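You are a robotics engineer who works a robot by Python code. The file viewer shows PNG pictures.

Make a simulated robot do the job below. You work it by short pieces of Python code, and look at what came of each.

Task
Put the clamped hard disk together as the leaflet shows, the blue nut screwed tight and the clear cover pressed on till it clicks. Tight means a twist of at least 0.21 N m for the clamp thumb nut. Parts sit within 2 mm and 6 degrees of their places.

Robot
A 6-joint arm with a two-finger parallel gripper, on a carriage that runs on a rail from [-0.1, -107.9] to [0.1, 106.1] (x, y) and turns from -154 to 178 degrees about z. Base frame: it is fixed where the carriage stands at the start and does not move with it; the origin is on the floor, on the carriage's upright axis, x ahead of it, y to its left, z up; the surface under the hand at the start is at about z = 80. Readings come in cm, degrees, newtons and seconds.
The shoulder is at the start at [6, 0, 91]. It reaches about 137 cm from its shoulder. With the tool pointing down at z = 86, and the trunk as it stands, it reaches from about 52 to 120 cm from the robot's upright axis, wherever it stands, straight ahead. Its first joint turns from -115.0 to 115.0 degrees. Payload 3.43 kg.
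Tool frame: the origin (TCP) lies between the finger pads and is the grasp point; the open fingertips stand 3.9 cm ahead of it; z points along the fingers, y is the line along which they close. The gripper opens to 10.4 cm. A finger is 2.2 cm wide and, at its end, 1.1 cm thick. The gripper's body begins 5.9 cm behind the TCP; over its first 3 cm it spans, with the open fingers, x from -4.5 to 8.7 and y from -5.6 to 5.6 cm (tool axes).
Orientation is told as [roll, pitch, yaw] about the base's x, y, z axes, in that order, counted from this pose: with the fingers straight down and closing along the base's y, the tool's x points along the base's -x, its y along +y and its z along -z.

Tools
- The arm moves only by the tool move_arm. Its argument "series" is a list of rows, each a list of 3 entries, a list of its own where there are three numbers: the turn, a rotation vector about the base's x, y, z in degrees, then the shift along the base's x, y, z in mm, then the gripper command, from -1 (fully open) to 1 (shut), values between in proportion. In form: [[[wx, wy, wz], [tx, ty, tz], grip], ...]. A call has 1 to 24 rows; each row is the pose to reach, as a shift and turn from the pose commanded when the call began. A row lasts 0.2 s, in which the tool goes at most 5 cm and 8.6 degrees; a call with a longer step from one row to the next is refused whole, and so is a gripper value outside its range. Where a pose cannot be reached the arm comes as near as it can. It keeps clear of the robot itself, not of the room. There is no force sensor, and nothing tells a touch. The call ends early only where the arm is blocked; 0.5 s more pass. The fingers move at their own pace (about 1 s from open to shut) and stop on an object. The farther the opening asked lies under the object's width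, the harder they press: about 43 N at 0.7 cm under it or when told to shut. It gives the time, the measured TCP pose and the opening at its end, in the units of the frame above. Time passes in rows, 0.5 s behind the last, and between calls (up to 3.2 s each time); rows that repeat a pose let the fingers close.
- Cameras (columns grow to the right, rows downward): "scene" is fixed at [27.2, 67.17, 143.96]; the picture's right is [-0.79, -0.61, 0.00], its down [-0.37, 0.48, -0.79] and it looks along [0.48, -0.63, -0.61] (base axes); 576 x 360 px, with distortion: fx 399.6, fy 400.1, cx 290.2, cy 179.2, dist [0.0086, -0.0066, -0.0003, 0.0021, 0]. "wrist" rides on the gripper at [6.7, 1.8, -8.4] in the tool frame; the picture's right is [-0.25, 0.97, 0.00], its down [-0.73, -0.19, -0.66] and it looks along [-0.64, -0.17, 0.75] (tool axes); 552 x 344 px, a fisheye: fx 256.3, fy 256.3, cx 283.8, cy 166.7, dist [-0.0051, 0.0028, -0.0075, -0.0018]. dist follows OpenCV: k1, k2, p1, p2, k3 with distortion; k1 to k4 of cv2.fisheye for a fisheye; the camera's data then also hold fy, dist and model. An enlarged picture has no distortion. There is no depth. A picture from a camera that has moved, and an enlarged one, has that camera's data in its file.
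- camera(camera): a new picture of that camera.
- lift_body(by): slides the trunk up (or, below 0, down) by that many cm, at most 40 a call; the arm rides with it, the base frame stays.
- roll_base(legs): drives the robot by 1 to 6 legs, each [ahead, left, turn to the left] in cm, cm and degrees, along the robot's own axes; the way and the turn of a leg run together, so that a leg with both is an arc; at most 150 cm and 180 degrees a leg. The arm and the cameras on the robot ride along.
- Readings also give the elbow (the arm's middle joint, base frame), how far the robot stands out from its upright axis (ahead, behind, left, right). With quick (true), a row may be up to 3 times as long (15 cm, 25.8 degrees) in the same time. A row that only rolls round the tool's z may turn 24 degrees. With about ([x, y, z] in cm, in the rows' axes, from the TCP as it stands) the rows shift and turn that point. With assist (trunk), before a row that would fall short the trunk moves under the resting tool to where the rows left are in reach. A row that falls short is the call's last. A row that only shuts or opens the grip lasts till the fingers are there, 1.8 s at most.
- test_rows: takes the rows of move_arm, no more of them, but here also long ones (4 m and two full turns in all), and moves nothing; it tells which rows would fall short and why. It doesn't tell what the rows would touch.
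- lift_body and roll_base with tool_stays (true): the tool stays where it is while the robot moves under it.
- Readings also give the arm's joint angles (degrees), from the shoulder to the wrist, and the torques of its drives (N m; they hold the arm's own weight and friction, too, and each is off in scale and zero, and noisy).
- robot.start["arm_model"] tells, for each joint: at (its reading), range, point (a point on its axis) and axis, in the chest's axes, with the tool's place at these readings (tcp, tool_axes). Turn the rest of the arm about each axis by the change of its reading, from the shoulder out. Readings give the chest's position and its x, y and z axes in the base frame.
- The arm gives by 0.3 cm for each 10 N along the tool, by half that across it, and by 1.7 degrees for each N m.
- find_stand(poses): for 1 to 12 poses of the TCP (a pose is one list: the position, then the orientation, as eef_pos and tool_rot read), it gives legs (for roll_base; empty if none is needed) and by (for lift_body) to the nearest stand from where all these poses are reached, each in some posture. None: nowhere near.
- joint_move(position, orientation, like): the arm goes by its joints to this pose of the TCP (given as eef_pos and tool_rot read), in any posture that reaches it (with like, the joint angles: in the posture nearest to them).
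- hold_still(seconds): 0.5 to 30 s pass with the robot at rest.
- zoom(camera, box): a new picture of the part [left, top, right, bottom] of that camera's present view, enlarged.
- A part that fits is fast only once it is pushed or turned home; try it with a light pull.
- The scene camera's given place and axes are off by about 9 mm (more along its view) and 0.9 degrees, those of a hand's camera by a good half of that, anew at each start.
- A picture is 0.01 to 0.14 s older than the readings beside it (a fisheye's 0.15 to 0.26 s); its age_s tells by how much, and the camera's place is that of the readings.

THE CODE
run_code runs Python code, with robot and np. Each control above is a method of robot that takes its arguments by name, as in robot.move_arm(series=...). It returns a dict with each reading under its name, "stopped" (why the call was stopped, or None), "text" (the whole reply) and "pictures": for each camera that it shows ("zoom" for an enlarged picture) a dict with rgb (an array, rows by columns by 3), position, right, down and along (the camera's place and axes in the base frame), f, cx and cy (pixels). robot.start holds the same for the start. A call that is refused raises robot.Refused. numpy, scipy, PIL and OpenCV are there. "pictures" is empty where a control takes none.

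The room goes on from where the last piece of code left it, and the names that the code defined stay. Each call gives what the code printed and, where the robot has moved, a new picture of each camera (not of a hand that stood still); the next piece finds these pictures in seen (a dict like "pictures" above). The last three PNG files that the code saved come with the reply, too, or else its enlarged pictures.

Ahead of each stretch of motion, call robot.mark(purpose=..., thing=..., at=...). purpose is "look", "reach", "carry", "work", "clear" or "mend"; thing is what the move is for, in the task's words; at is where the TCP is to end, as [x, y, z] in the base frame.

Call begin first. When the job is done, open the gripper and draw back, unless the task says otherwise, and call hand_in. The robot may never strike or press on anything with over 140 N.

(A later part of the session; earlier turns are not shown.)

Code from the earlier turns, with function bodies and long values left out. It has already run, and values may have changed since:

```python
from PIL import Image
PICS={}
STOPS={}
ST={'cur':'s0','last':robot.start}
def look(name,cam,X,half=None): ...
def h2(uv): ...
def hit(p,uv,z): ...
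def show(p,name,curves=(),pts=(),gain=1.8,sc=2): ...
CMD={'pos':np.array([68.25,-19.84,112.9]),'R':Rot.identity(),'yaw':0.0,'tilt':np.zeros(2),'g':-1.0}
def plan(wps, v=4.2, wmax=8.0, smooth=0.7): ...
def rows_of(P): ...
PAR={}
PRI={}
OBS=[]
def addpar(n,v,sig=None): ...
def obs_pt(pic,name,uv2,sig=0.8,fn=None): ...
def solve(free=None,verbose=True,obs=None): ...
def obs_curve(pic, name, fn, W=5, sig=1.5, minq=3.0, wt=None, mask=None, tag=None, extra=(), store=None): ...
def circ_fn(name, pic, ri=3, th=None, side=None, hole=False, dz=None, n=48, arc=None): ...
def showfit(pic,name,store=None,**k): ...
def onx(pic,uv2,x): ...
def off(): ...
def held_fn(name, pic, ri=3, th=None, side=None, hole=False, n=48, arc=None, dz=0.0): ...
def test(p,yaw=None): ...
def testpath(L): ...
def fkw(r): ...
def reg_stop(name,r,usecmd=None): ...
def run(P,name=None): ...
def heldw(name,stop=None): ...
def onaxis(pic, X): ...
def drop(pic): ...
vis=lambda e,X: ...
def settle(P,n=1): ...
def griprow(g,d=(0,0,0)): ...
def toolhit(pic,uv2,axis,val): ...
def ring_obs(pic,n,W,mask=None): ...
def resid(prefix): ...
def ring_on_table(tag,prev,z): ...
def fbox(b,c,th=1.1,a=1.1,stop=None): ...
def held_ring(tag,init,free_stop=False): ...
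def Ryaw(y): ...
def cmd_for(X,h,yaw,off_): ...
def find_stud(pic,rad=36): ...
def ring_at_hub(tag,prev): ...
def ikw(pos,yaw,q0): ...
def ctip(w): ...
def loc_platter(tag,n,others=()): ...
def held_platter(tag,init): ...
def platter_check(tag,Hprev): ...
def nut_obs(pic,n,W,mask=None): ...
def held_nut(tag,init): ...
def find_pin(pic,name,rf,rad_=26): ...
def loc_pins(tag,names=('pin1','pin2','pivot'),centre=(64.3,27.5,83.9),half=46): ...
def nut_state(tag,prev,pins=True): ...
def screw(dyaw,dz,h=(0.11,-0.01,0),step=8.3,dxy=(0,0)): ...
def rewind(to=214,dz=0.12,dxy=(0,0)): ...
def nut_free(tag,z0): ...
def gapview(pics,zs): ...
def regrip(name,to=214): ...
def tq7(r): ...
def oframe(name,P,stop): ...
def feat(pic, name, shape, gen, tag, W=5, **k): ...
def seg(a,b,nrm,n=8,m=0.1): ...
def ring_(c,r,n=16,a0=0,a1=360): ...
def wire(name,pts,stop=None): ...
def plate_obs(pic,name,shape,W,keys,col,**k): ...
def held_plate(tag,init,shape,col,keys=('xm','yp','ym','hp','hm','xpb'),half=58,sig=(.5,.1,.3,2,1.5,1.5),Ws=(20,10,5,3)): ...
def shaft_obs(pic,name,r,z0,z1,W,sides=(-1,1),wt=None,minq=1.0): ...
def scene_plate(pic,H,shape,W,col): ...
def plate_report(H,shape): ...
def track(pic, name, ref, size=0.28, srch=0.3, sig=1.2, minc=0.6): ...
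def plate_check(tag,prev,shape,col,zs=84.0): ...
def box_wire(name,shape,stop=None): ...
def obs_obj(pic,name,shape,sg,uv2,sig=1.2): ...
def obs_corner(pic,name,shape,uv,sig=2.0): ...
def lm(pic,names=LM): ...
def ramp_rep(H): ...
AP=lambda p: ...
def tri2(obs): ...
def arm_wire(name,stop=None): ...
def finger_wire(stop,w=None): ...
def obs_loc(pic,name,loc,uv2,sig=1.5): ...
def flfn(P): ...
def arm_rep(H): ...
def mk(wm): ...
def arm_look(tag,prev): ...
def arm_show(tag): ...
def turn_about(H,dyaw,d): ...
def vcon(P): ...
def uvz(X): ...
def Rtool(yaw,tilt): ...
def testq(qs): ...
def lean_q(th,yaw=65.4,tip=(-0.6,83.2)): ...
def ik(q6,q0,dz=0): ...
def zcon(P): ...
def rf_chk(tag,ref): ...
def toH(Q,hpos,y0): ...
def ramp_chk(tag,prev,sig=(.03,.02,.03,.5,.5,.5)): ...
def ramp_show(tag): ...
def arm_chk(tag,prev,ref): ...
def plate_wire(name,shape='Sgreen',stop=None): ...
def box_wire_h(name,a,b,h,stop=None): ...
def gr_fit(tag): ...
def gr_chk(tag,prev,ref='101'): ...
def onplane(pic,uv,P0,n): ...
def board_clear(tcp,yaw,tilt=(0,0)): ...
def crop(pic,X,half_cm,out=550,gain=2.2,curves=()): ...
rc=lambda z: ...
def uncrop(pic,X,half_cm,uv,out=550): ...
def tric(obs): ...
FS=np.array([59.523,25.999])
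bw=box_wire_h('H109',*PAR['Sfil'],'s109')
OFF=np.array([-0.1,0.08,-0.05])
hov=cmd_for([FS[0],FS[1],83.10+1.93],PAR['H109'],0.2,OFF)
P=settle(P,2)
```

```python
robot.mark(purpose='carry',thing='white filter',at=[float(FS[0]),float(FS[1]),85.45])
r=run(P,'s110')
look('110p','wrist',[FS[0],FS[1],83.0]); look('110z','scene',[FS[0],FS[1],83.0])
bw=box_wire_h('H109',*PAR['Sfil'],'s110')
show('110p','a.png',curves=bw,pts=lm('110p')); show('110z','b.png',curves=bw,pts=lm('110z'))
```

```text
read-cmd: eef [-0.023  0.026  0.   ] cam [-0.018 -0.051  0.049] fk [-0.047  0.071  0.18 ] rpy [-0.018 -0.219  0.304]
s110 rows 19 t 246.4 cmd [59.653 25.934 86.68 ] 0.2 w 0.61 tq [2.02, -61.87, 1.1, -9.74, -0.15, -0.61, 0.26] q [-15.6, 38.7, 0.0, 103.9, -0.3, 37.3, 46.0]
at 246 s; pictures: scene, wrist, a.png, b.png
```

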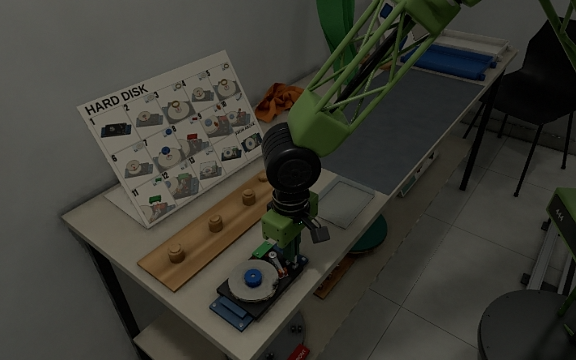

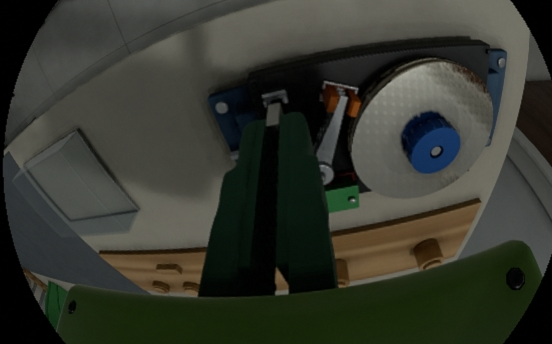

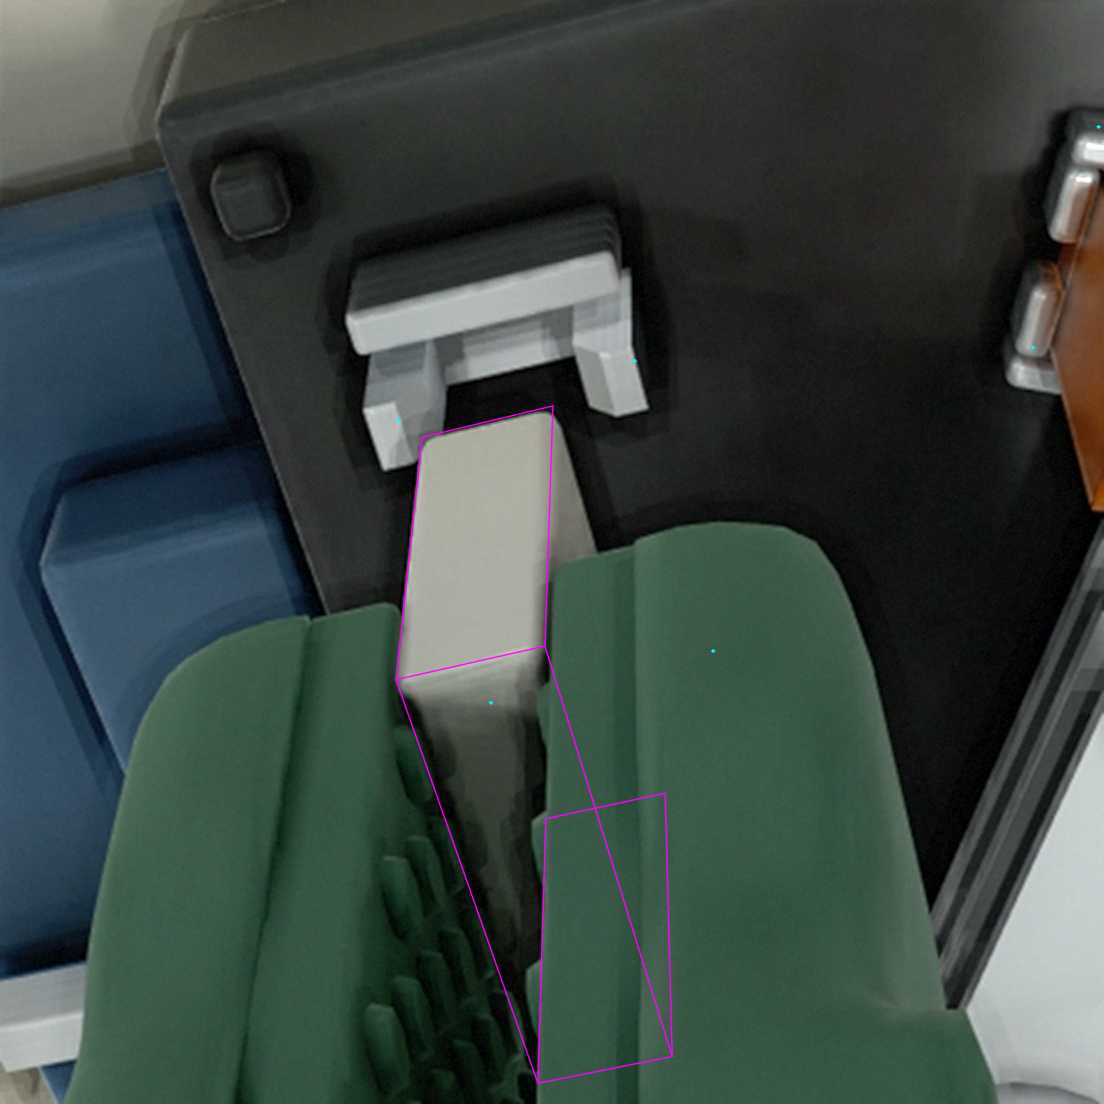

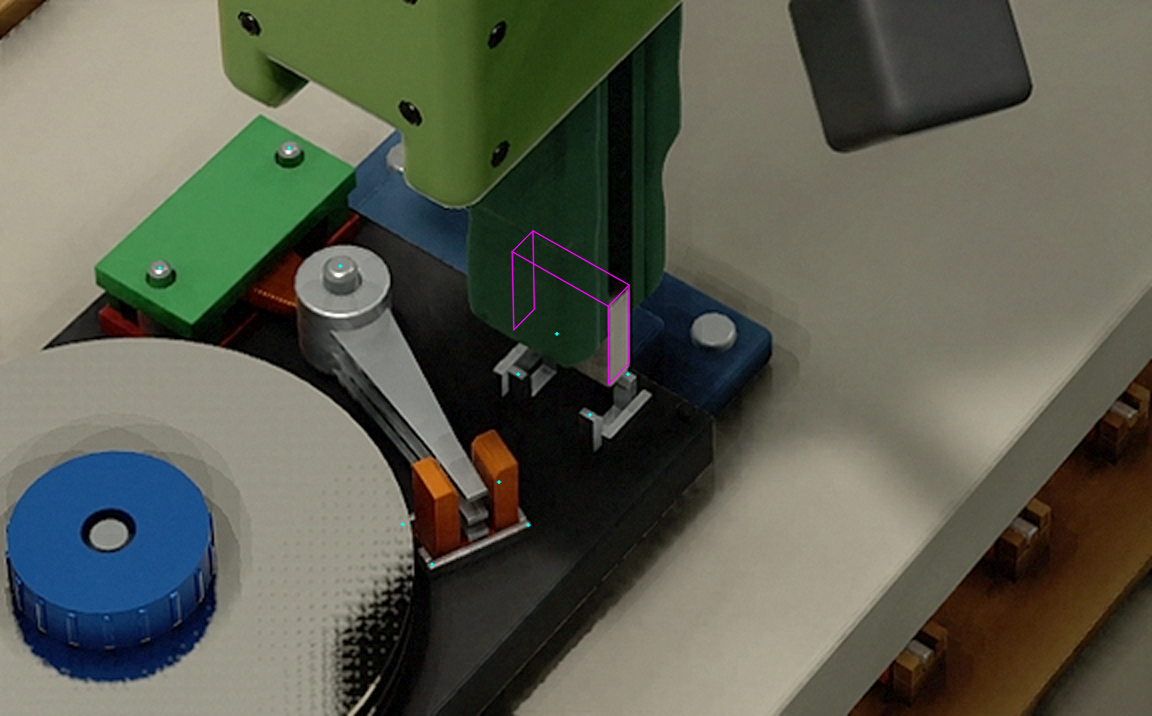

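```python
print([(o['tag'],np.round(o['f'](PAR),1)) for o in OBS if o['tag'][1] in('fC','fD','fA','fB')])
print([n for n in PAR if n[0] not in 'D'])
look('110w','wrist',[60.5,30,83.0],110)
show('110w','b.png',pts=lm('110w'))
pp=[o['tag'][0] for o in OBS if o['tag'][1] in('fC',)]
ims=[]
for n in pp[-3:]+['110p']:
    a=crop(n,np.array([58.9,26.0,82.5]),1.3,curves=[PAR[k][:3]+np.array([[-.04,0,0],[.04,0,0],[0,0,0],[0,.04,0],[0,-.04,0]]) for k in('fC','fD','fA','fB')]); ims.append(a); print(n)
while len(ims)<4: ims.append(ims[0]*0)
Image.fromarray(np.vstack([np.hstack(ims[:2]),np.hstack(ims[2:])])).save('a.png')
```

```text
[(('52filt', 'fA'), array([-0.2,  0.2])), (('52ss', 'fA'), array([0.7, 0. ])), (('52filt', 'fB'), array([ 0.2, -0.2])), (('52ss', 'fB'), array([-0.6, -0. ])), (('52filt', 'fC'), array([ 0., -0.])), (('52ss', 'fC'), array([-0.,  0.])), (('52filt', 'fD'), array([ 0.1, -0.1])), (('52ss', 'fD'), array([-0.2, -0. ])), (('53filt', 'fA'), array([0.5, 0. ])), (('53filt', 'fB'), array([ 0.5, -0.5])), (('53filt', 'fC'), array([-0.4,  0.3])), (('53filt', 'fD'), array([ 0.6, -0.5])), (('54filt', 'fA'), array([ 0.1, -0. ])), (('54filt', 'fB'), array([ 0.2, -0.1])), (('54filt', 'fC'), array([ 0.1, -0.1])), (('54filt', 'fD'), array([ 0.1, -0.1])), (('58b', 'fA'), array([-0.2,  0.2])), (('58b', 'fB'), array([ 0.6, -0.1])), (('58b', 'fC'), array([ 0. , -0.2])), (('58b', 'fD'), array([0.6, 0.2])), (('59w', 'fA'), array([-1.6,  0.1])), (('59w', 'fB'), array([ 0.6, -0. ])), (('59w', 'fC'), array([-0.6, -0.7])), (('60w', 'fA'), array([ 0.1, -0.3])), (('60w', 'fB'), array([ 0.2, -0.2])), (('60w', 'fC'), array([-0. , -0.2])), (('60w', 'fD'), array([ 0.1, -0.1])), (('61w', 'fA'), array([0. , 0.1])), (('61w', 'fB'), array([-0.2, -0. ])), (('61w', 'fC'), array([-0.2, -0.3])), (('61w',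 'fD'), array([-0.1, -0. ])), (('62w', 'fA'), array([0. , 0.2])), (('62w', 'fB'), array([-0.4, -0.1])), (('62w', 'fC'), array([-0.2, -0.2])), (('62w', 'fD'), array([-0.2, -0.1])), (('63w', 'fA'), array([-0.2,  0.1])), (('63w', 'fB'), array([ 0.1, -0.2])), (('63w', 'fC'), array([-0.1,  0. ])), (('63w', 'fD'), array([-0.1,  0. ])), (('64w', 'fA'), array([-0.4,  0.1])), (('64w', 'fB'), array([0.2, 0. ])), (('64w', 'fC'), array([-0.1, -0.1])), (('64w', 'fD'), array([0.1, 0.1])), (('69w', 'fA'), array([-0.2,  0.3])), (('69w', 'fB'), array([ 0. , -0.2])), (('69w', 'fC'), array([-0.5,  0.1])), (('69w', 'fD'), array([0. , 0.5])), (('70w', 'fA'), array([-0.2,  0.1])), (('70w', 'fB'), array([-0.3,  0.2])), (('70w', 'fC'), array([-0.4,  0.2])), (('70w', 'fD'), array([-0.1,  0.3])), (('71w', 'fA'), array([0.5, 0.1])), (('71w', 'fB'), array([ 0.4, -0.1])), (('71w', 'fC'), array([ 0.5, -0. ])), (('71w', 'fD'), array([ 0.5, -0. ])), (('72w', 'fA'), array([-0.3, -0. ])), (('72w', 'fB'), array([-0.3, -0. ])), (('72w', 'fC'), array([-0.2, -0. ])), (('72w', 'fD'), array([-0.2,  0. ])), (('73w', 'fA'), array([-0.2, -0.1])), (('73w', 'fB'), array([-0. , -0.3])), (('73w', 'fC'), array([0. , 0.2])), (('73w', 'fD'), array([ 0. , -0.2])), (('77w', 'fA'), array([0.2, 0.2])), (('77w', 'fB'), array([ 0.1, -0.1])), (('77w', 'fC'), array([-0.1,  0. ])), (('78w', 'fA'), array([-0.5, -0. ])), (('78w', 'fB'), array([0.2, 0.2])), (('78w', 'fC'), array([ 0. , -0.4])), (('78w', 'fD'), array([ 0.1, -0.2])), (('79w', 'fA'), array([-0.2, -0. ])), (('79w', 'fB'), array([-0.1,  0.1])), (('79w', 'fC'), array([-0. , -0.1])), (('79w', 'fD'), array([0., 0.])), (('84w', 'fA'), array([0.1, 0.2])), (('84w', 'fB'), array([0. , 0.1])), (('84w', 'fC'), array([-0.2, -0.1])), (('84w', 'fD'), array([ 0. , -0.5])), (('85w',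 'fA'), array([-0. , -0.2])), (('85w', 'fB'), array([ 0. , -0.1])), (('85w', 'fC'), array([-0.2,  0. ])), (('85w', 'fD'), array([-0.2,  0.1])), (('86w', 'fA'), array([-0.3, -0. ])), (('86w', 'fB'), array([ 0.1, -0.1])), (('86w', 'fC'), array([-0.1, -0.1])), (('86w', 'fD'), array([-0.,  0.])), (('87w', 'fA'), array([-0.3,  0. ])), (('87w', 'fB'), array([0.2, 0. ])), (('87w', 'fC'), array([-0.1, -0.1])), (('87w', 'fD'), array([-0.2, -0.2])), (('91w', 'fA'), array([0.3, 0.1])), (('91w', 'fC'), array([-0.4,  0.3])), (('91w', 'fD'), array([-0.8,  0.2])), (('92w', 'fA'), array([ 0.3, -0.1])), (('92w', 'fC'), array([ 0.3, -0.1])), (('92w', 'fD'), array([ 0.1, -0. ])), (('93w', 'fA'), array([ 0.1, -0.1])), (('93w', 'fC'), array([ 0. , -0.2])), (('93w', 'fD'), array([-0. , -0.2])), (('94w', 'fA'), array([-0.3, -0.1])), (('94w', 'fC'), array([-0.3, -0. ])), (('94w', 'fD'), array([-0.3, -0. ])), (('95w', 'fA'), array([-0.1, -0.3])), (('95w', 'fC'), array([-0.1, -0.2])), (('95w', 'fD'), array([ 0.1, -0. ])), (('96w', 'fA'), array([-0.2, -0.1])), (('96w', 'fC'), array([-0.1,  0. ])), (('96w', 'fD'), array([ 0.1, -0. ])), (('97w', 'fA'), array([-0.1, -0.2])), (('97w', 'fC'), array([0., 0.])), (('97w', 'fD'), array([0., 0.])), (('101w', 'fB'), array([0.3, 0.2])), (('101w', 'fA'), array([-0.5,  0.5])), (('101w', 'fD'), array([0.1, 0.6])), (('101w', 'fC'), array([-0.4,  0. ])), (('102w', 'fA'), array([-0. ,  0.3])), (('102w', 'fB'), array([-0. ,  0.2])), (('102w', 'fC'), array([0.3, 0.4])), (('102w', 'fD'), array([0. , 0.4])), (('103w', 'fA'), array([0.1, 0.1])), (('103w', 'fB'), array([0.1, 0.2])), (('103w', 'fC'), array([0.4, 0.4])), (('103w', 'fD'), array([-0. , -0.1])), (('104w', 'fA'), array([0.1, 0.3])), (('104w', 'fB'), array([ 0.2, -0. ])), (('104w', 'fC'), array([0.3, 0.6])), (('104w',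 'fD'), array([0. , 0.3])), (('105w', 'fA'), array([0.1, 0.2])), (('105w', 'fB'), array([0.1, 0.2])), (('105w', 'fC'), array([0.3, 0.2])), (('105w', 'fD'), array([ 0. , -0.1]))]
['wrist', 'scene', 'g1', 'g2', 'r1', 'r2', 'matc', 'nuth', 'bolt1', 'bolt2', 'pin1', 'pin2', 'pivot', 'armh', 'armtip', 'peg3', 'peg2', 'peg1', 'fing', 'pl1', 'pl2', 'pl3', 'ringA', 'nut', 'fa', 'F0', 'F2', 'cornA', 'sockA', 'sockB', 'F3', 'H3', 'stud', 'hub', 'flange', 'H6', 'H7', 'pin2c', 'H8', 'H9', 'F10', 'ringA2', 'ringB', 'P1', 'ringA3', 'R12', 'H13', 'H14', 'H15', 'H19', 'H20', 'H21', 'H22', 'R23', 'H24', 'H25', 'H26', 'H30', 'H31', 'H32', 'P3', 'H34', 'H35', 'H36', 'H37', 'H38', 'N39', 'H40', 'H41', 'Sred', 'red', 'H51', 'H52', 'fA', 'fB', 'fC', 'fD', 'kA', 'kB', 'kC', 'kD', 'H53', 'H54', 'ra', 'rb', 'rc', 'rd', 'ramp', 'Sramp', 'H58', 'H59', 'H60', 'H61', 'H62', 'H63', 'H64', 'rampS', 'arm', 'Sarm', 'armc', 'armt2', 'H68', 'H69', 'pfl', 'pflc', 'H70', 'H71', 'H72', 'H73', 'rampF', 'H74', 'H75', 'H79', 'H80', 'rampT', 'H83', 'H84', 'H85', 'H86', 'H87', 'arm2', 'H90', 'H91', 'H92', 'H93', 'H94', 'H95', 'H96', 'H97', 'Sgreen', 'green', 'H100', 'H101', 'H102', 'H103', 'H104', 'H105', 'Sfil', 'fil', 'filS', 'H109']
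103w
104w
105w
110p
at 246 s; pictures: b.png, a.png
```

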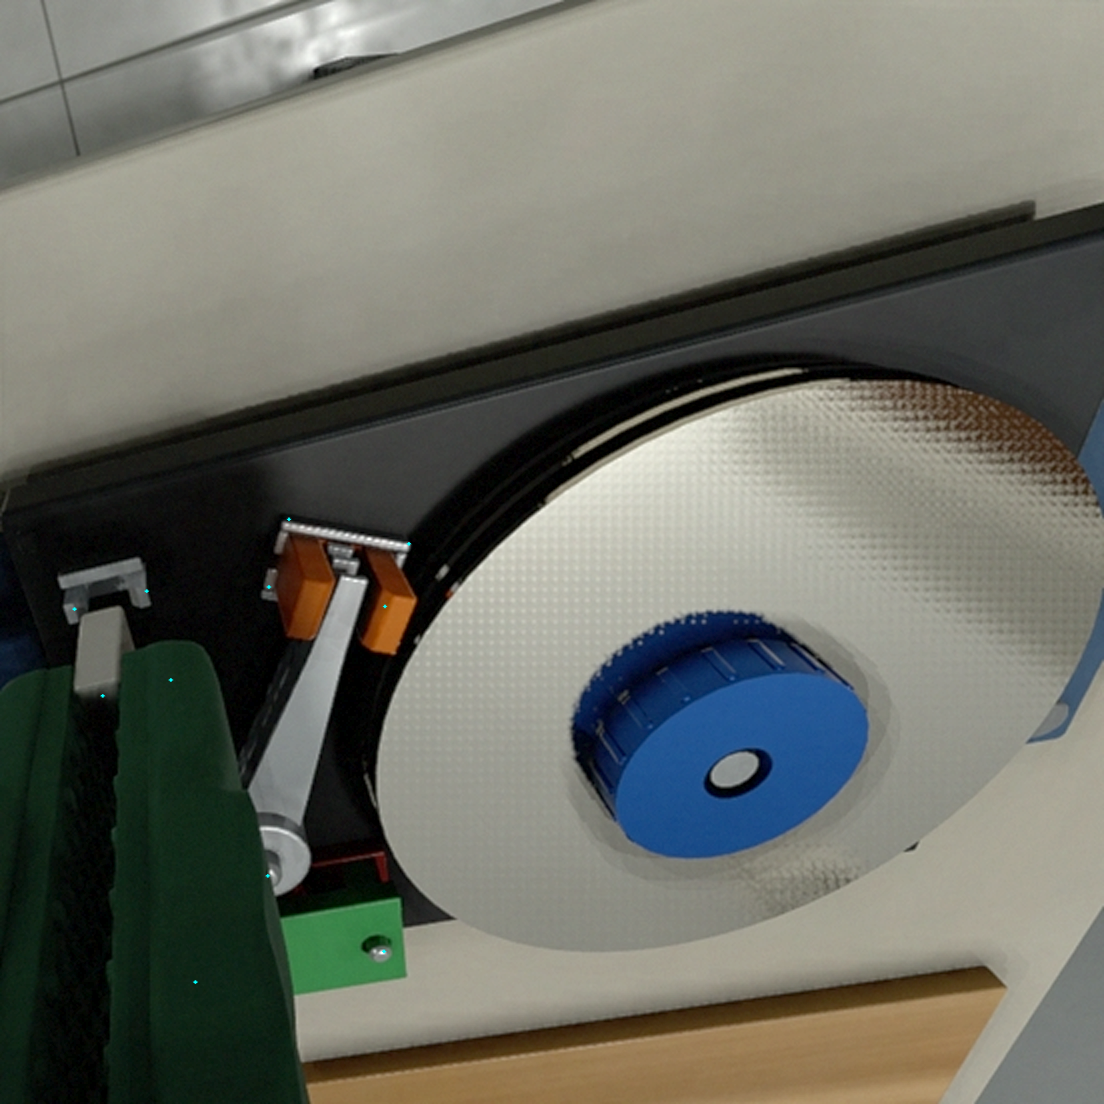

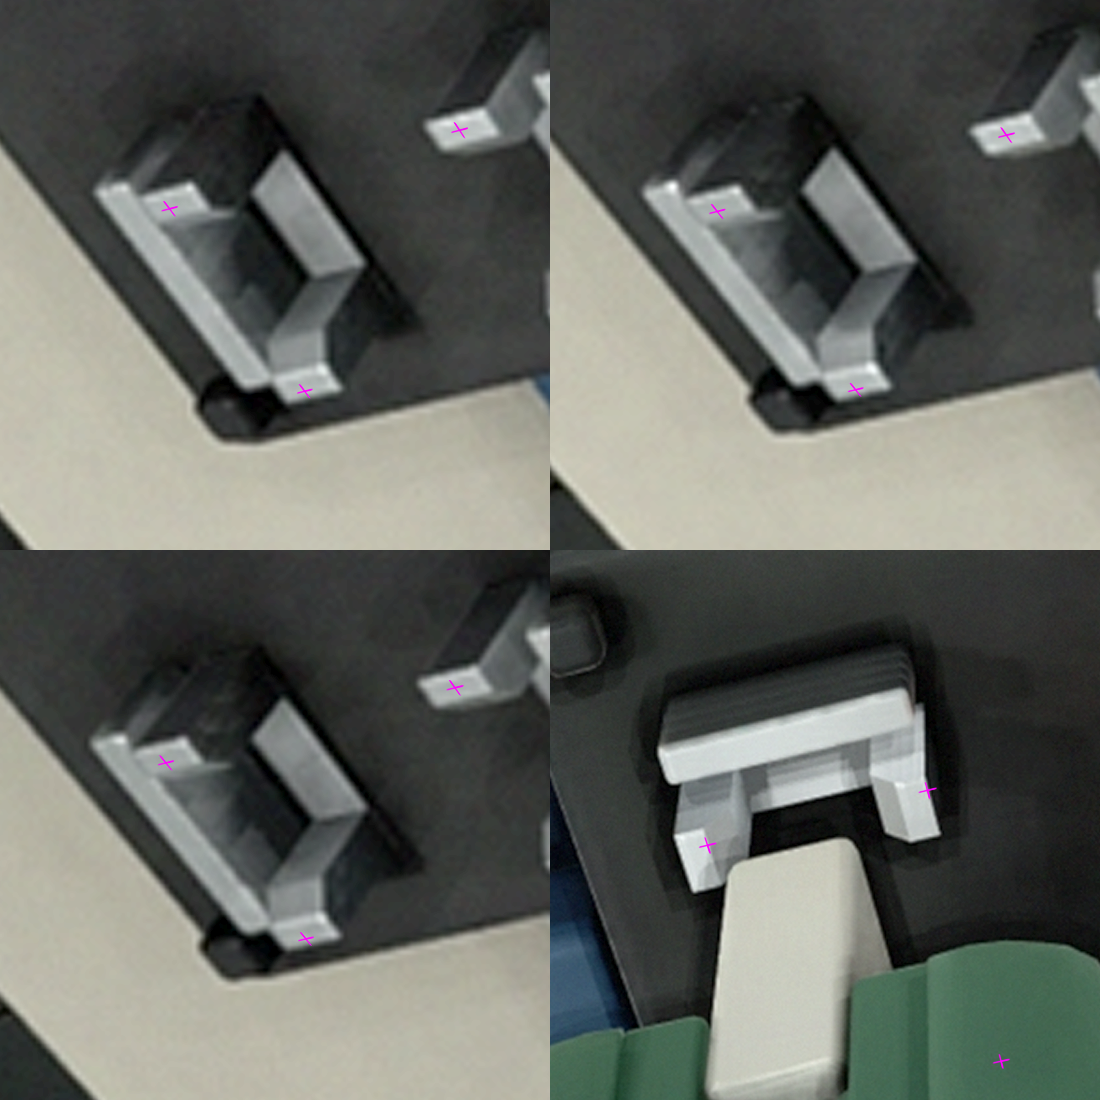

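```python
print([o['tag'] for o in OBS if o['tag'][0].startswith('104')])
print(PAR['peg1'],PAR['peg2'],PAR['peg3'],PAR['cornA'],PAR['filS'],PAR['fil'])
look('110q','wrist',[59.0,26.0,83.2],28)
look('110y','scene',[59.3,26.0,83.4],24)
bw=box_wire_h('H109',*PAR['Sfil'],'s110')
show('110q','a.png',pts=lm('110q'),gain=1.3); show('110y','b.png',pts=lm('110y'))
```

```text
[('104w', 'fA'), ('104w', 'fB'), ('104w', 'fC'), ('104w', 'fD'), ('104w', 'pivot'), ('104p', 'H104ym'), ('104p', 'H104yp'), ('104p', 'H104xpb'), ('104p', 'H104hp'), ('104p', 'H104hm'), ('104z', 'H104hp'), ('104z', 'H104hm'), ('104z', 'H104e2'), ('104w', 'P3')]
[80.537 37.986 83.675] [80.543 26.767 83.703] [80.529 15.549 83.673] [57.558 24.77  81.801] [59.52  26.    83.707  0.     0.     0.   ] [ 88.863   1.233  81.815 -73.484   0.     -0.   ]
at 246 s; pictures: a.png, b.png
```

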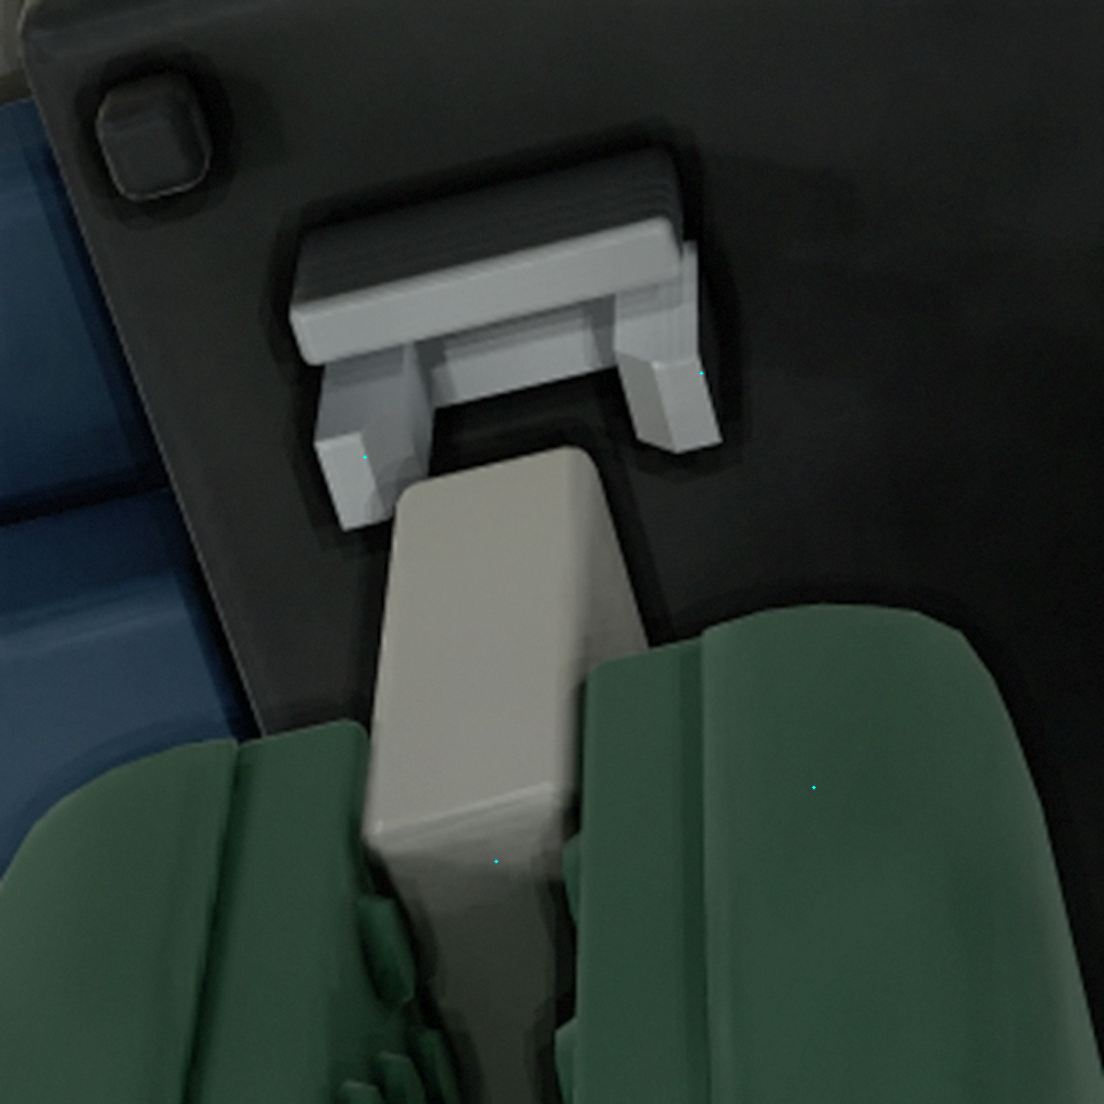

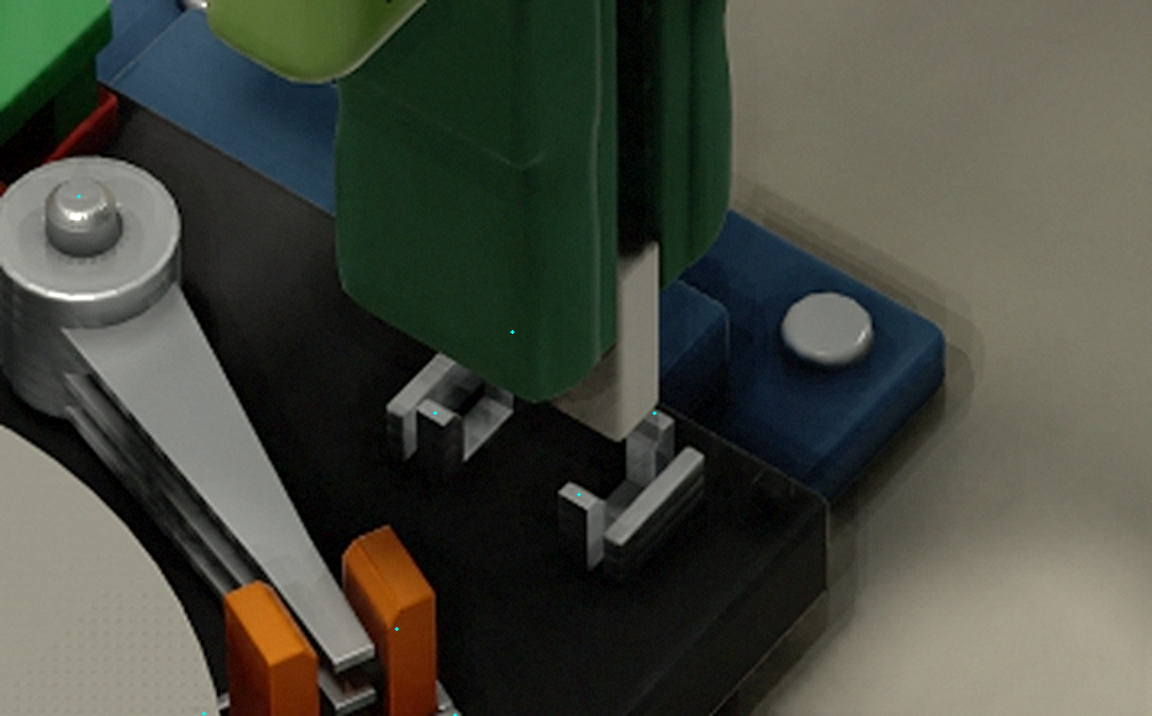

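```python
addpar('H110',PAR['H109'].copy(),[0.1,0.02,0.05,0.5,0.7,0.5]); PRI['H110'][0][2]=1.58
PRI['Ds110']=(np.zeros(6),np.array([.1]*3+[.15]*3))
obs_pt('110q','fC',(351,481),1.5); obs_pt('110q','fD',(687,403.5),1.5)
obs_pt('110w','pin2',(379,954),1.5)
obs_curve('110w','P3',circ_fn('P3','110w',side='far',n=72),W=6,mask=lambda e,X: (e[:,0]<540))
for uv in [(401,487),(590,443),(362,843),(570,793)]: print(obs_corner('110q','H110','Sfil',uv,3.0))
for uv in [(621,441),(659,406),(658,241)]: print(obs_corner('110y','H110','Sfil',uv,1.5))
obs_pt('110y','fD',(576,493),1.0); obs_pt('110y','fB',(435,411),1.0); obs_pt('110y','fC',(658,415),1.5)
solve(free=['Ds110','H110'])
print('off',off(),'filter bottom centre',wire('H110',[[0,0,-1.93]],'s110'),wire('H110',[[0.987,0,-1.93],[-0.987,0,-1.93]],'s110'))
for a,b in [((291,312),(690,447)),((668,217),(604,533)),((681,272),(596,527))][:2]: pass
print('wall top',hit(PICS['110q'],h2([(291,312),(668,217),(681,272),(308,366)]),82.44))
print('wall top scene',hit(PICS['110y'],h2([(604,533),(690,447),(704,457),(619,545)]),82.44))
print('far wall scene',hit(PICS['110y'],h2([(388,406),(402,414),(440,354),(455,362)]),82.44))
bw=box_wire_h('H110',*PAR['Sfil'],'s110')
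show('110q','a.png',curves=bw,pts=lm('110q'),gain=1.3); show('110y','b.png',curves=bw,pts=lm('110y')); showfit('110w','c.png')
```

```text
(np.float64(6.4492391224606544), (1, 1, -1))
(np.float64(8.361279413010921), (1, -1, -1))
(np.float64(15.089091817554063), (1, 1, 0))
(np.float64(13.276614604559107), (1, -1, 0))
(np.float64(9.286030545027995), (1, -1, -1))
(np.float64(15.53703011007499), (1, 1, -1))
(np.float64(7.361973037510298), (1, 1, 0))
Ds110 [-0.071  0.061 -0.024  0.016 -0.033  0.02 ] +- [0.013 0.013 0.024 0.118 0.128 0.093]
H110 [ 0.02  -0.016  1.567  0.036 -0.35  -0.326] +- [0.019 0.012 0.032 0.453 0.375 0.343]
rms 0.71 bad [(('110y', 'H110(1, 1, -1)'), 1.7)]
off [-0.101  0.076  0.059] filter bottom centre [[59.537 26.006 83.242]] [[58.55  26.    83.243]
 [60.524 26.012 83.241]]
wall top [[58.297 25.406 82.44 ]
 [58.285 26.59  82.44 ]
 [58.462 26.587 82.44 ]
 [58.477 25.404 82.44 ]]
wall top scene [[58.466 26.583 82.44 ]
 [58.439 25.42  82.44 ]
 [58.282 25.436 82.44 ]
 [58.291 26.61  82.44 ]]
far wall scene [[60.735 26.581 82.44 ]
 [60.587 26.579 82.44 ]
 [60.731 25.87  82.44 ]
 [60.576 25.864 82.44 ]]
at 246 s; pictures: a.png, b.png, c.png
```

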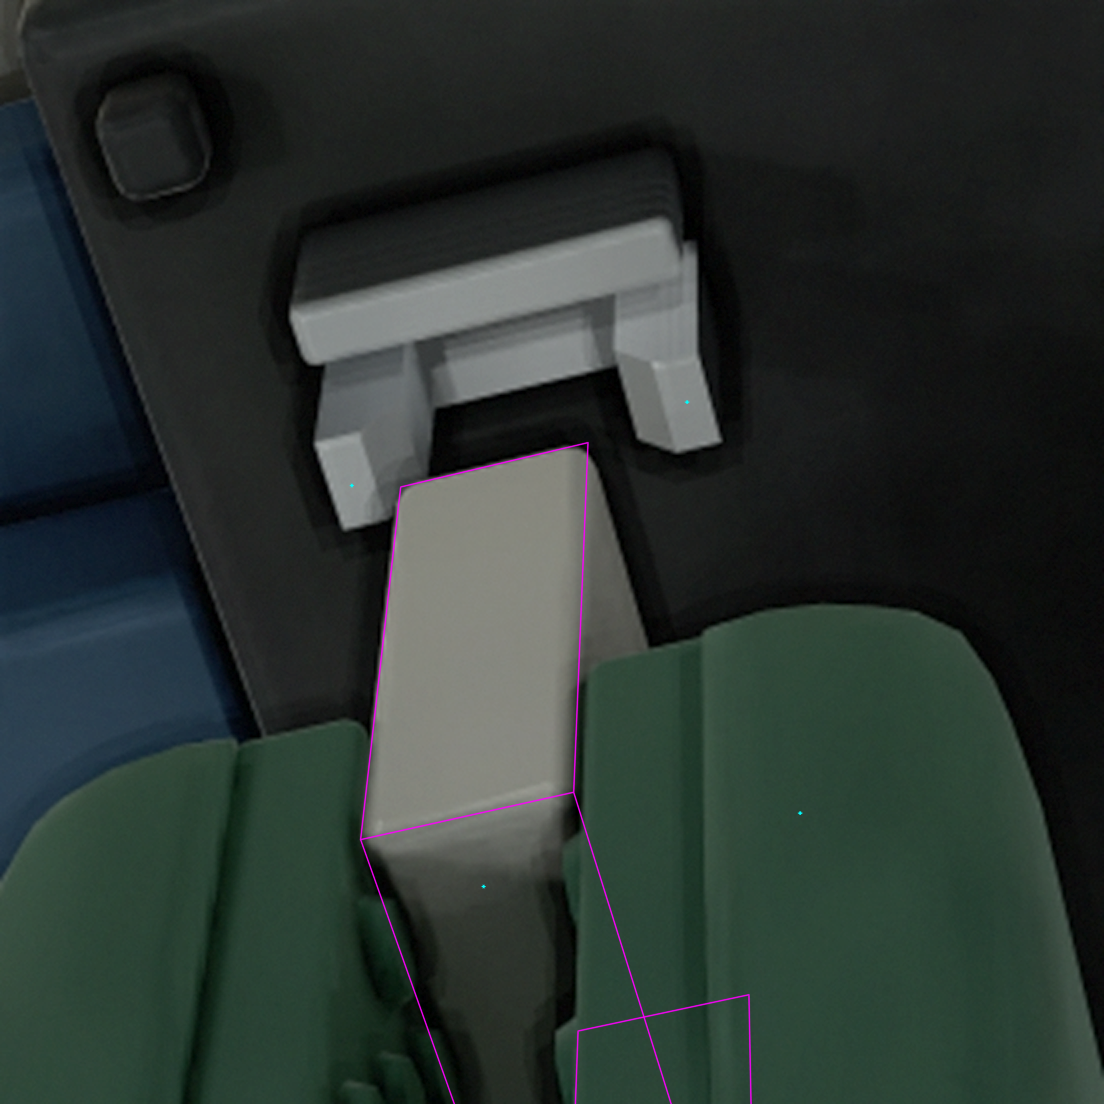

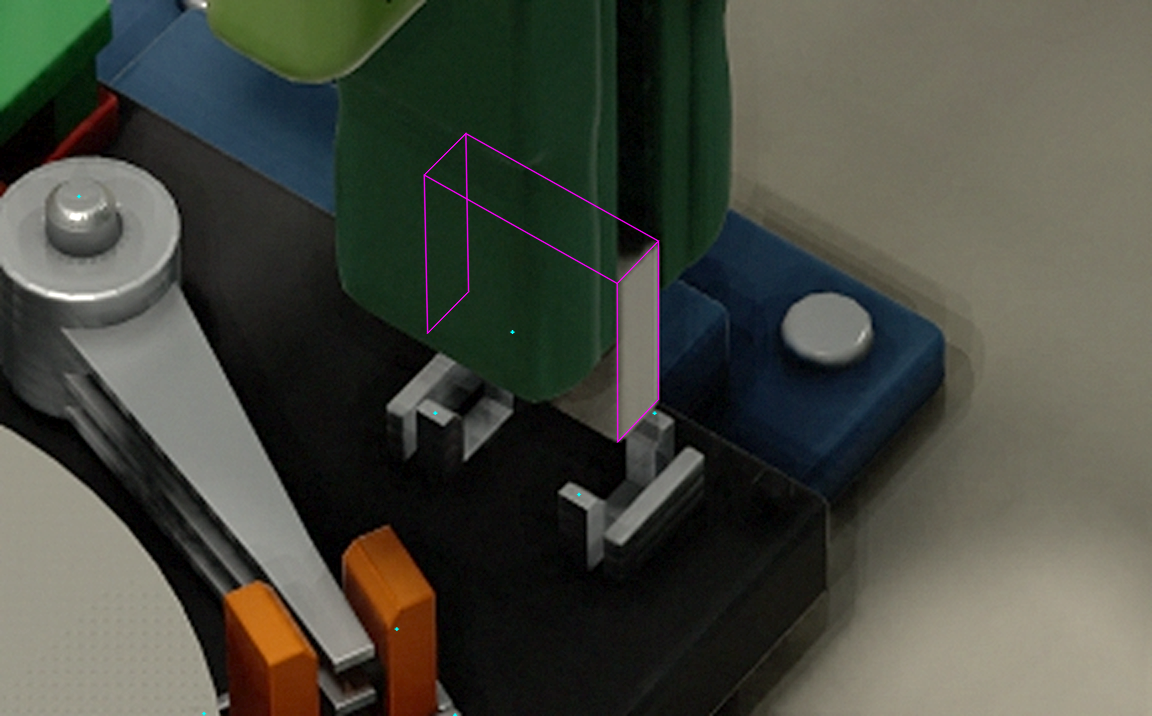

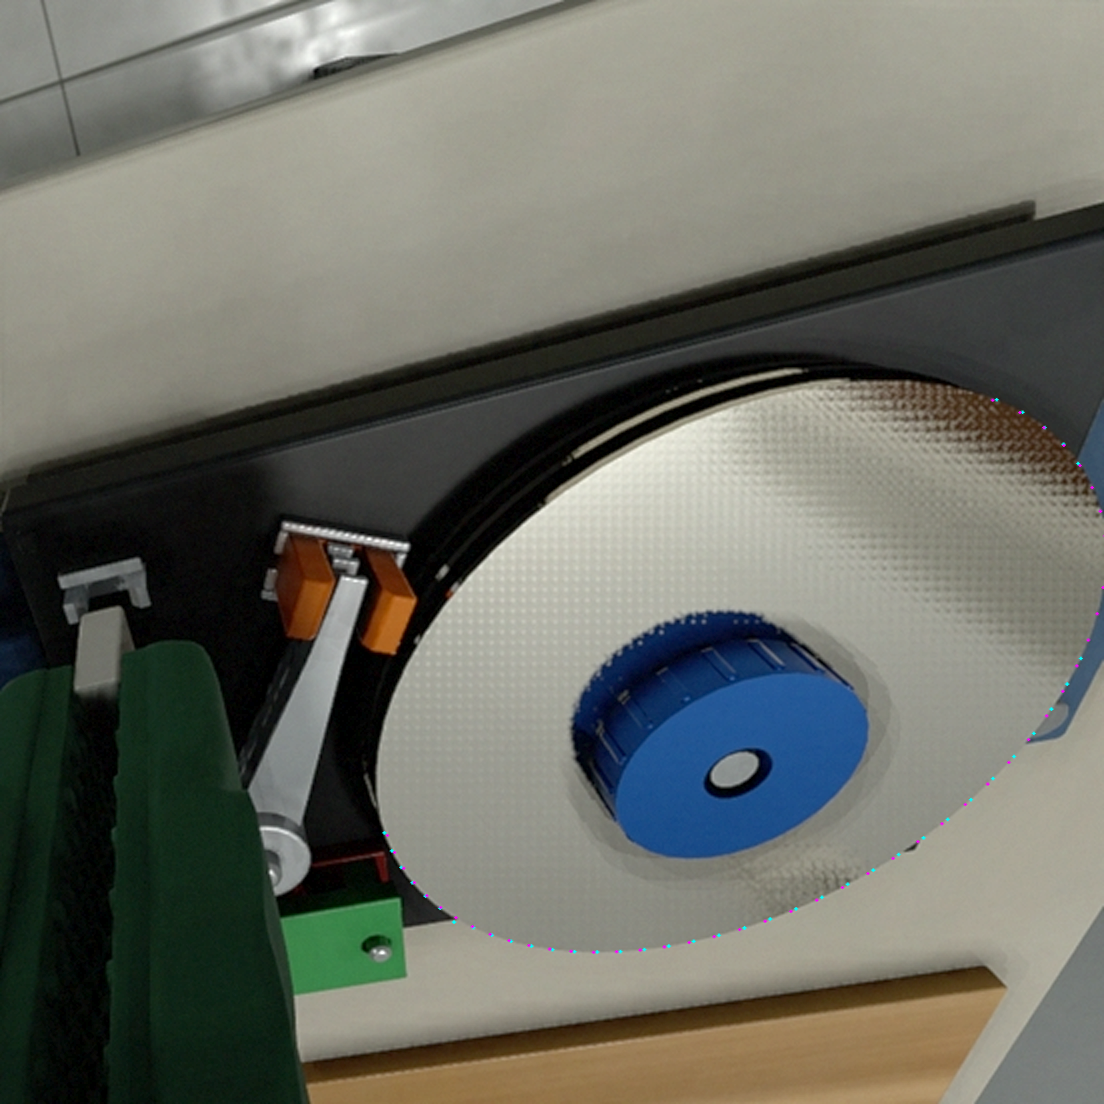

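```python
P=settle(plan([dict(d=(-0.01,-0.005,-0.68),v=0.35)],smooth=0),2)
r=run(P,'s111')
def filfit(n,prev,ref):
    s='s%d'%n; H='H%d'%n
    addpar(H,PAR[prev].copy(),[0.03,0.01,0.03,0.3,0.5,0.3]); PRI['D'+s]=(np.zeros(6),np.array([.1]*3+[.15]*3))
    PAR['D'+s][:3]=off_prev-(STOPS[s]['t']-CMD['pos'])
    look('%dq'%n,'wrist',[59.0,26.0,83.0],28); look('%dy'%n,'scene',[59.3,26.0,83.2],24); look('%dw'%n,'wrist',[60.5,30,83.0],110)
    print([track('%dq'%n,k,ref+'q',size=0.22) for k in('fD','fC')],track('%dw'%n,'pin2',ref+'w'))
    obs_curve('%dw'%n,'P3',circ_fn('P3','%dw'%n,side='far',n=72),W=6,mask=lambda e,X: (e[:,0]<540))
    solve(free=['D'+s])
    print('off',off(),'filter bottom',wire(H,[[0,0,-1.93],[0.987,0,-1.93],[-0.987,0,-1.93]],s))
    bw=box_wire_h(H,*PAR['Sfil'],s)
    show('%dq'%n,'a.png',curves=bw,pts=lm('%dq'%n),gain=1.3); show('%dy'%n,'b.png',curves=bw,pts=lm('%dy'%n))
off_prev=np.array([-0.101,0.076,0.059])
filfit(111,'H110','110')
```

```text
read-cmd: eef [-0.013 -0.069  0.   ] cam [ 0.022 -0.002 -0.007] fk [-0.01   0.095  0.203] rpy [-0.006 -0.248  0.239]
s111 rows 4 t 247.3 cmd [59.643 25.929 86.   ] 0.2 w 0.61 tq [1.46, -63.06, 0.86, -9.87, -0.22, -0.51, 0.13] q [-15.6, 39.1, 0.0, 104.1, -0.3, 36.6, 46.0]
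[0.97, 0.93] 0.99
Ds111 [-0.081  0.054 -0.079 -0.008  0.014  0.072] +- [0.014 0.012 0.029 0.122 0.135 0.097]
rms 0.36 bad []
off [-0.082  0.062 -0.008] filter bottom [[59.545 25.986 82.495]
 [58.558 25.98  82.497]
 [60.532 25.992 82.494]]
at 247 s; pictures: scene, wrist, a.png, b.png
```

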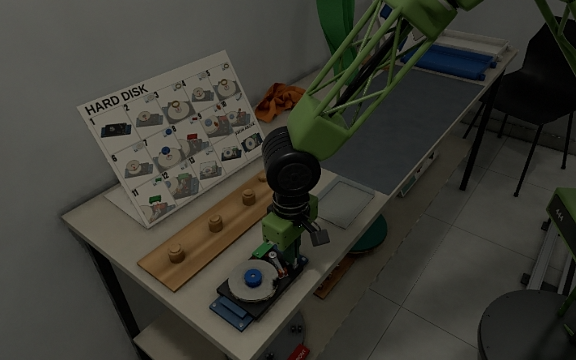

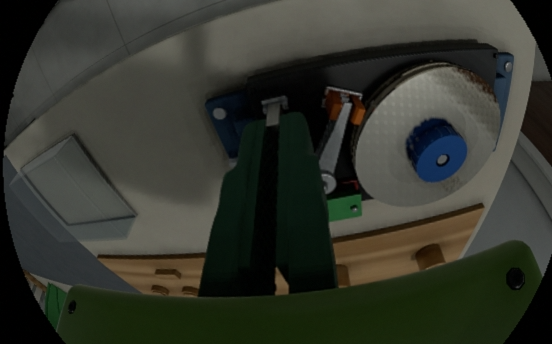

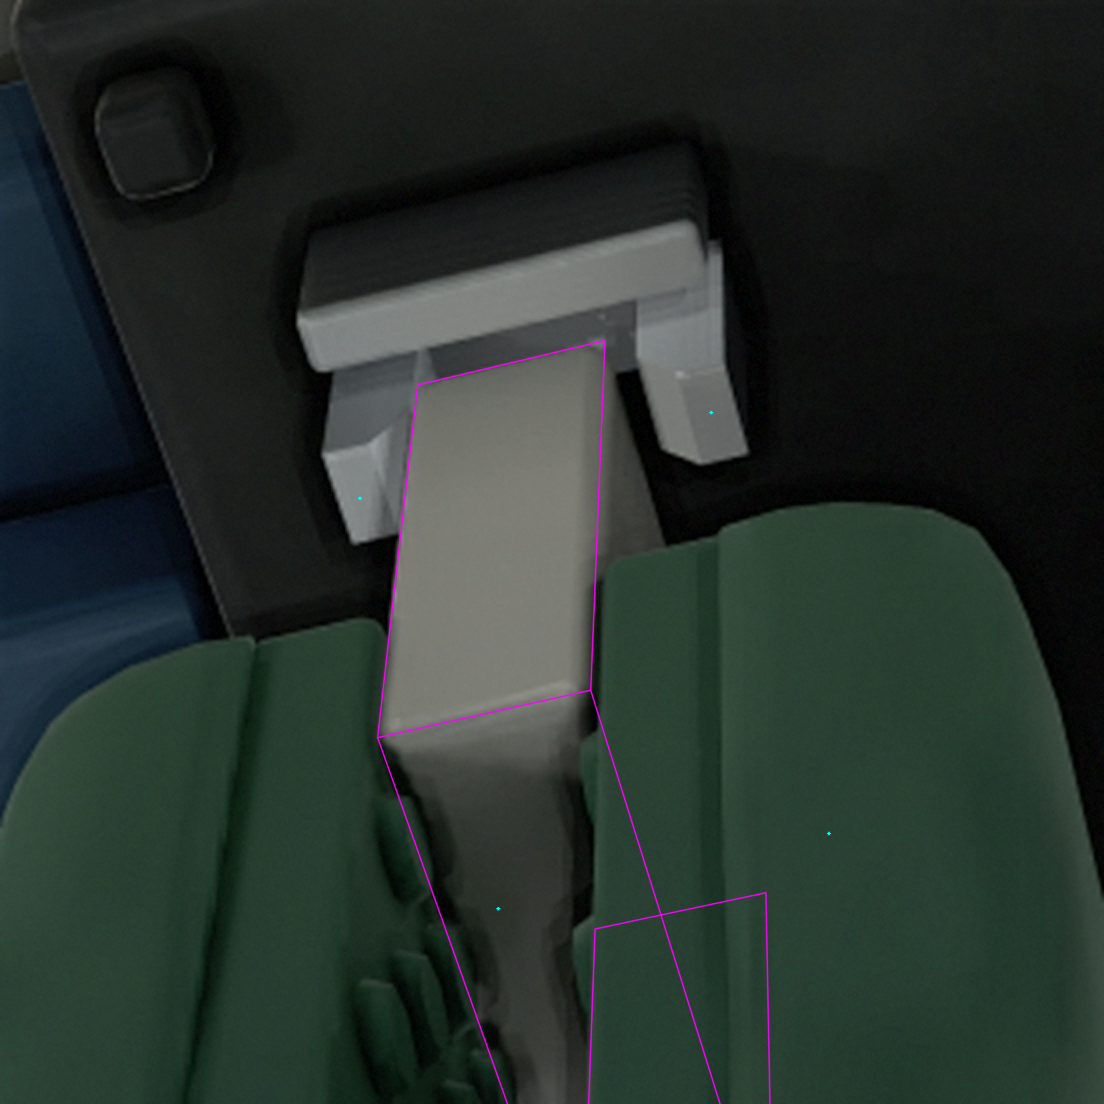

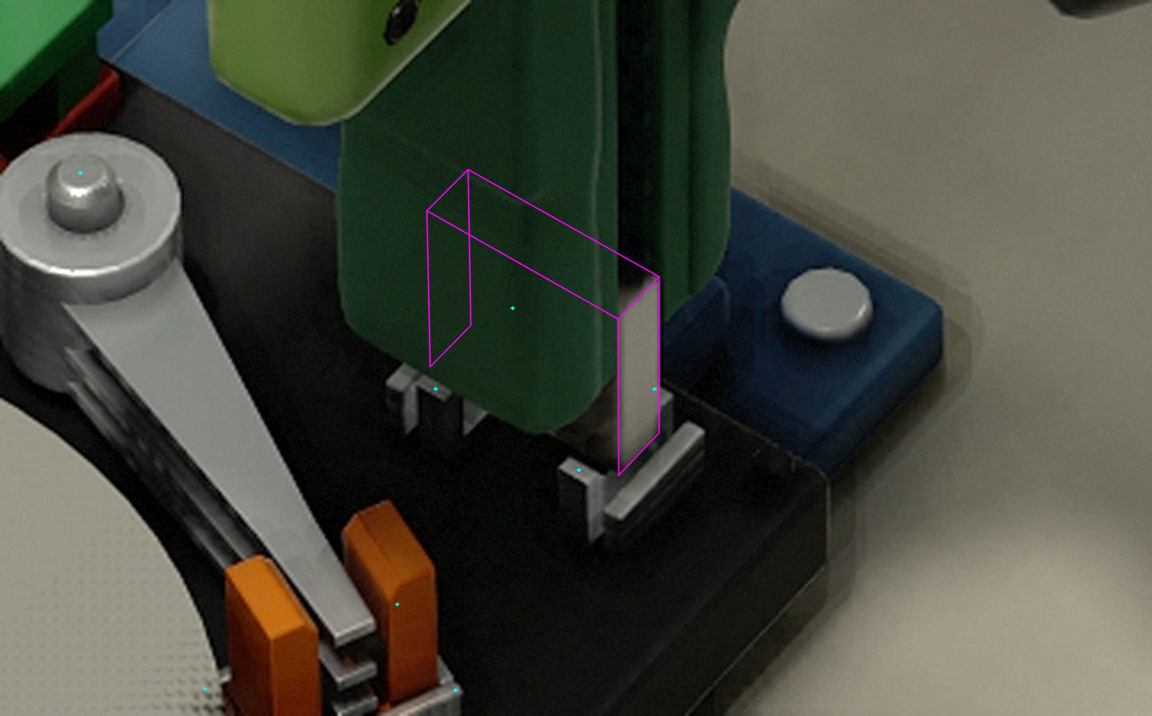

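```python
robot.mark(purpose='work',thing='white filter',at=[float(FS[0]),float(FS[1]),85.4])
P=settle(plan([dict(d=(-0.015,0.005,-0.78),v=0.3)],smooth=0),2)
r=run(P,'s112')
off_prev=np.array([-0.082,0.062,0.1])
filfit(112,'H111','111')
```

```text
read-cmd: eef [ 0.082 -0.034  0.16 ] cam [-0.043  0.001  0.148] fk [-0.072  0.065  0.372] rpy [ 0.042 -0.208  0.244]
s112 rows 5 t 248.4 cmd [59.628 25.934 85.22 ] 0.2 w 0.61 tq [1.19, -53.9, 1.65, -6.96, -0.14, -0.65, 0.15] q [-15.6, 39.5, 0.0, 104.3, -0.2, 36.1, 46.0]
[0.9, 0.95] 0.99
Ds112 [-0.035  0.042  0.037  0.012  0.026  0.052] +- [0.017 0.011 0.034 0.128 0.139 0.106]
rms 0.44 bad []
off [-0.046  0.052  0.271] filter bottom [[59.563 25.986 81.993]
 [58.576 25.98  81.996]
 [60.55  25.991 81.991]]
at 248 s; pictures: scene, wrist, a.png, b.png
```

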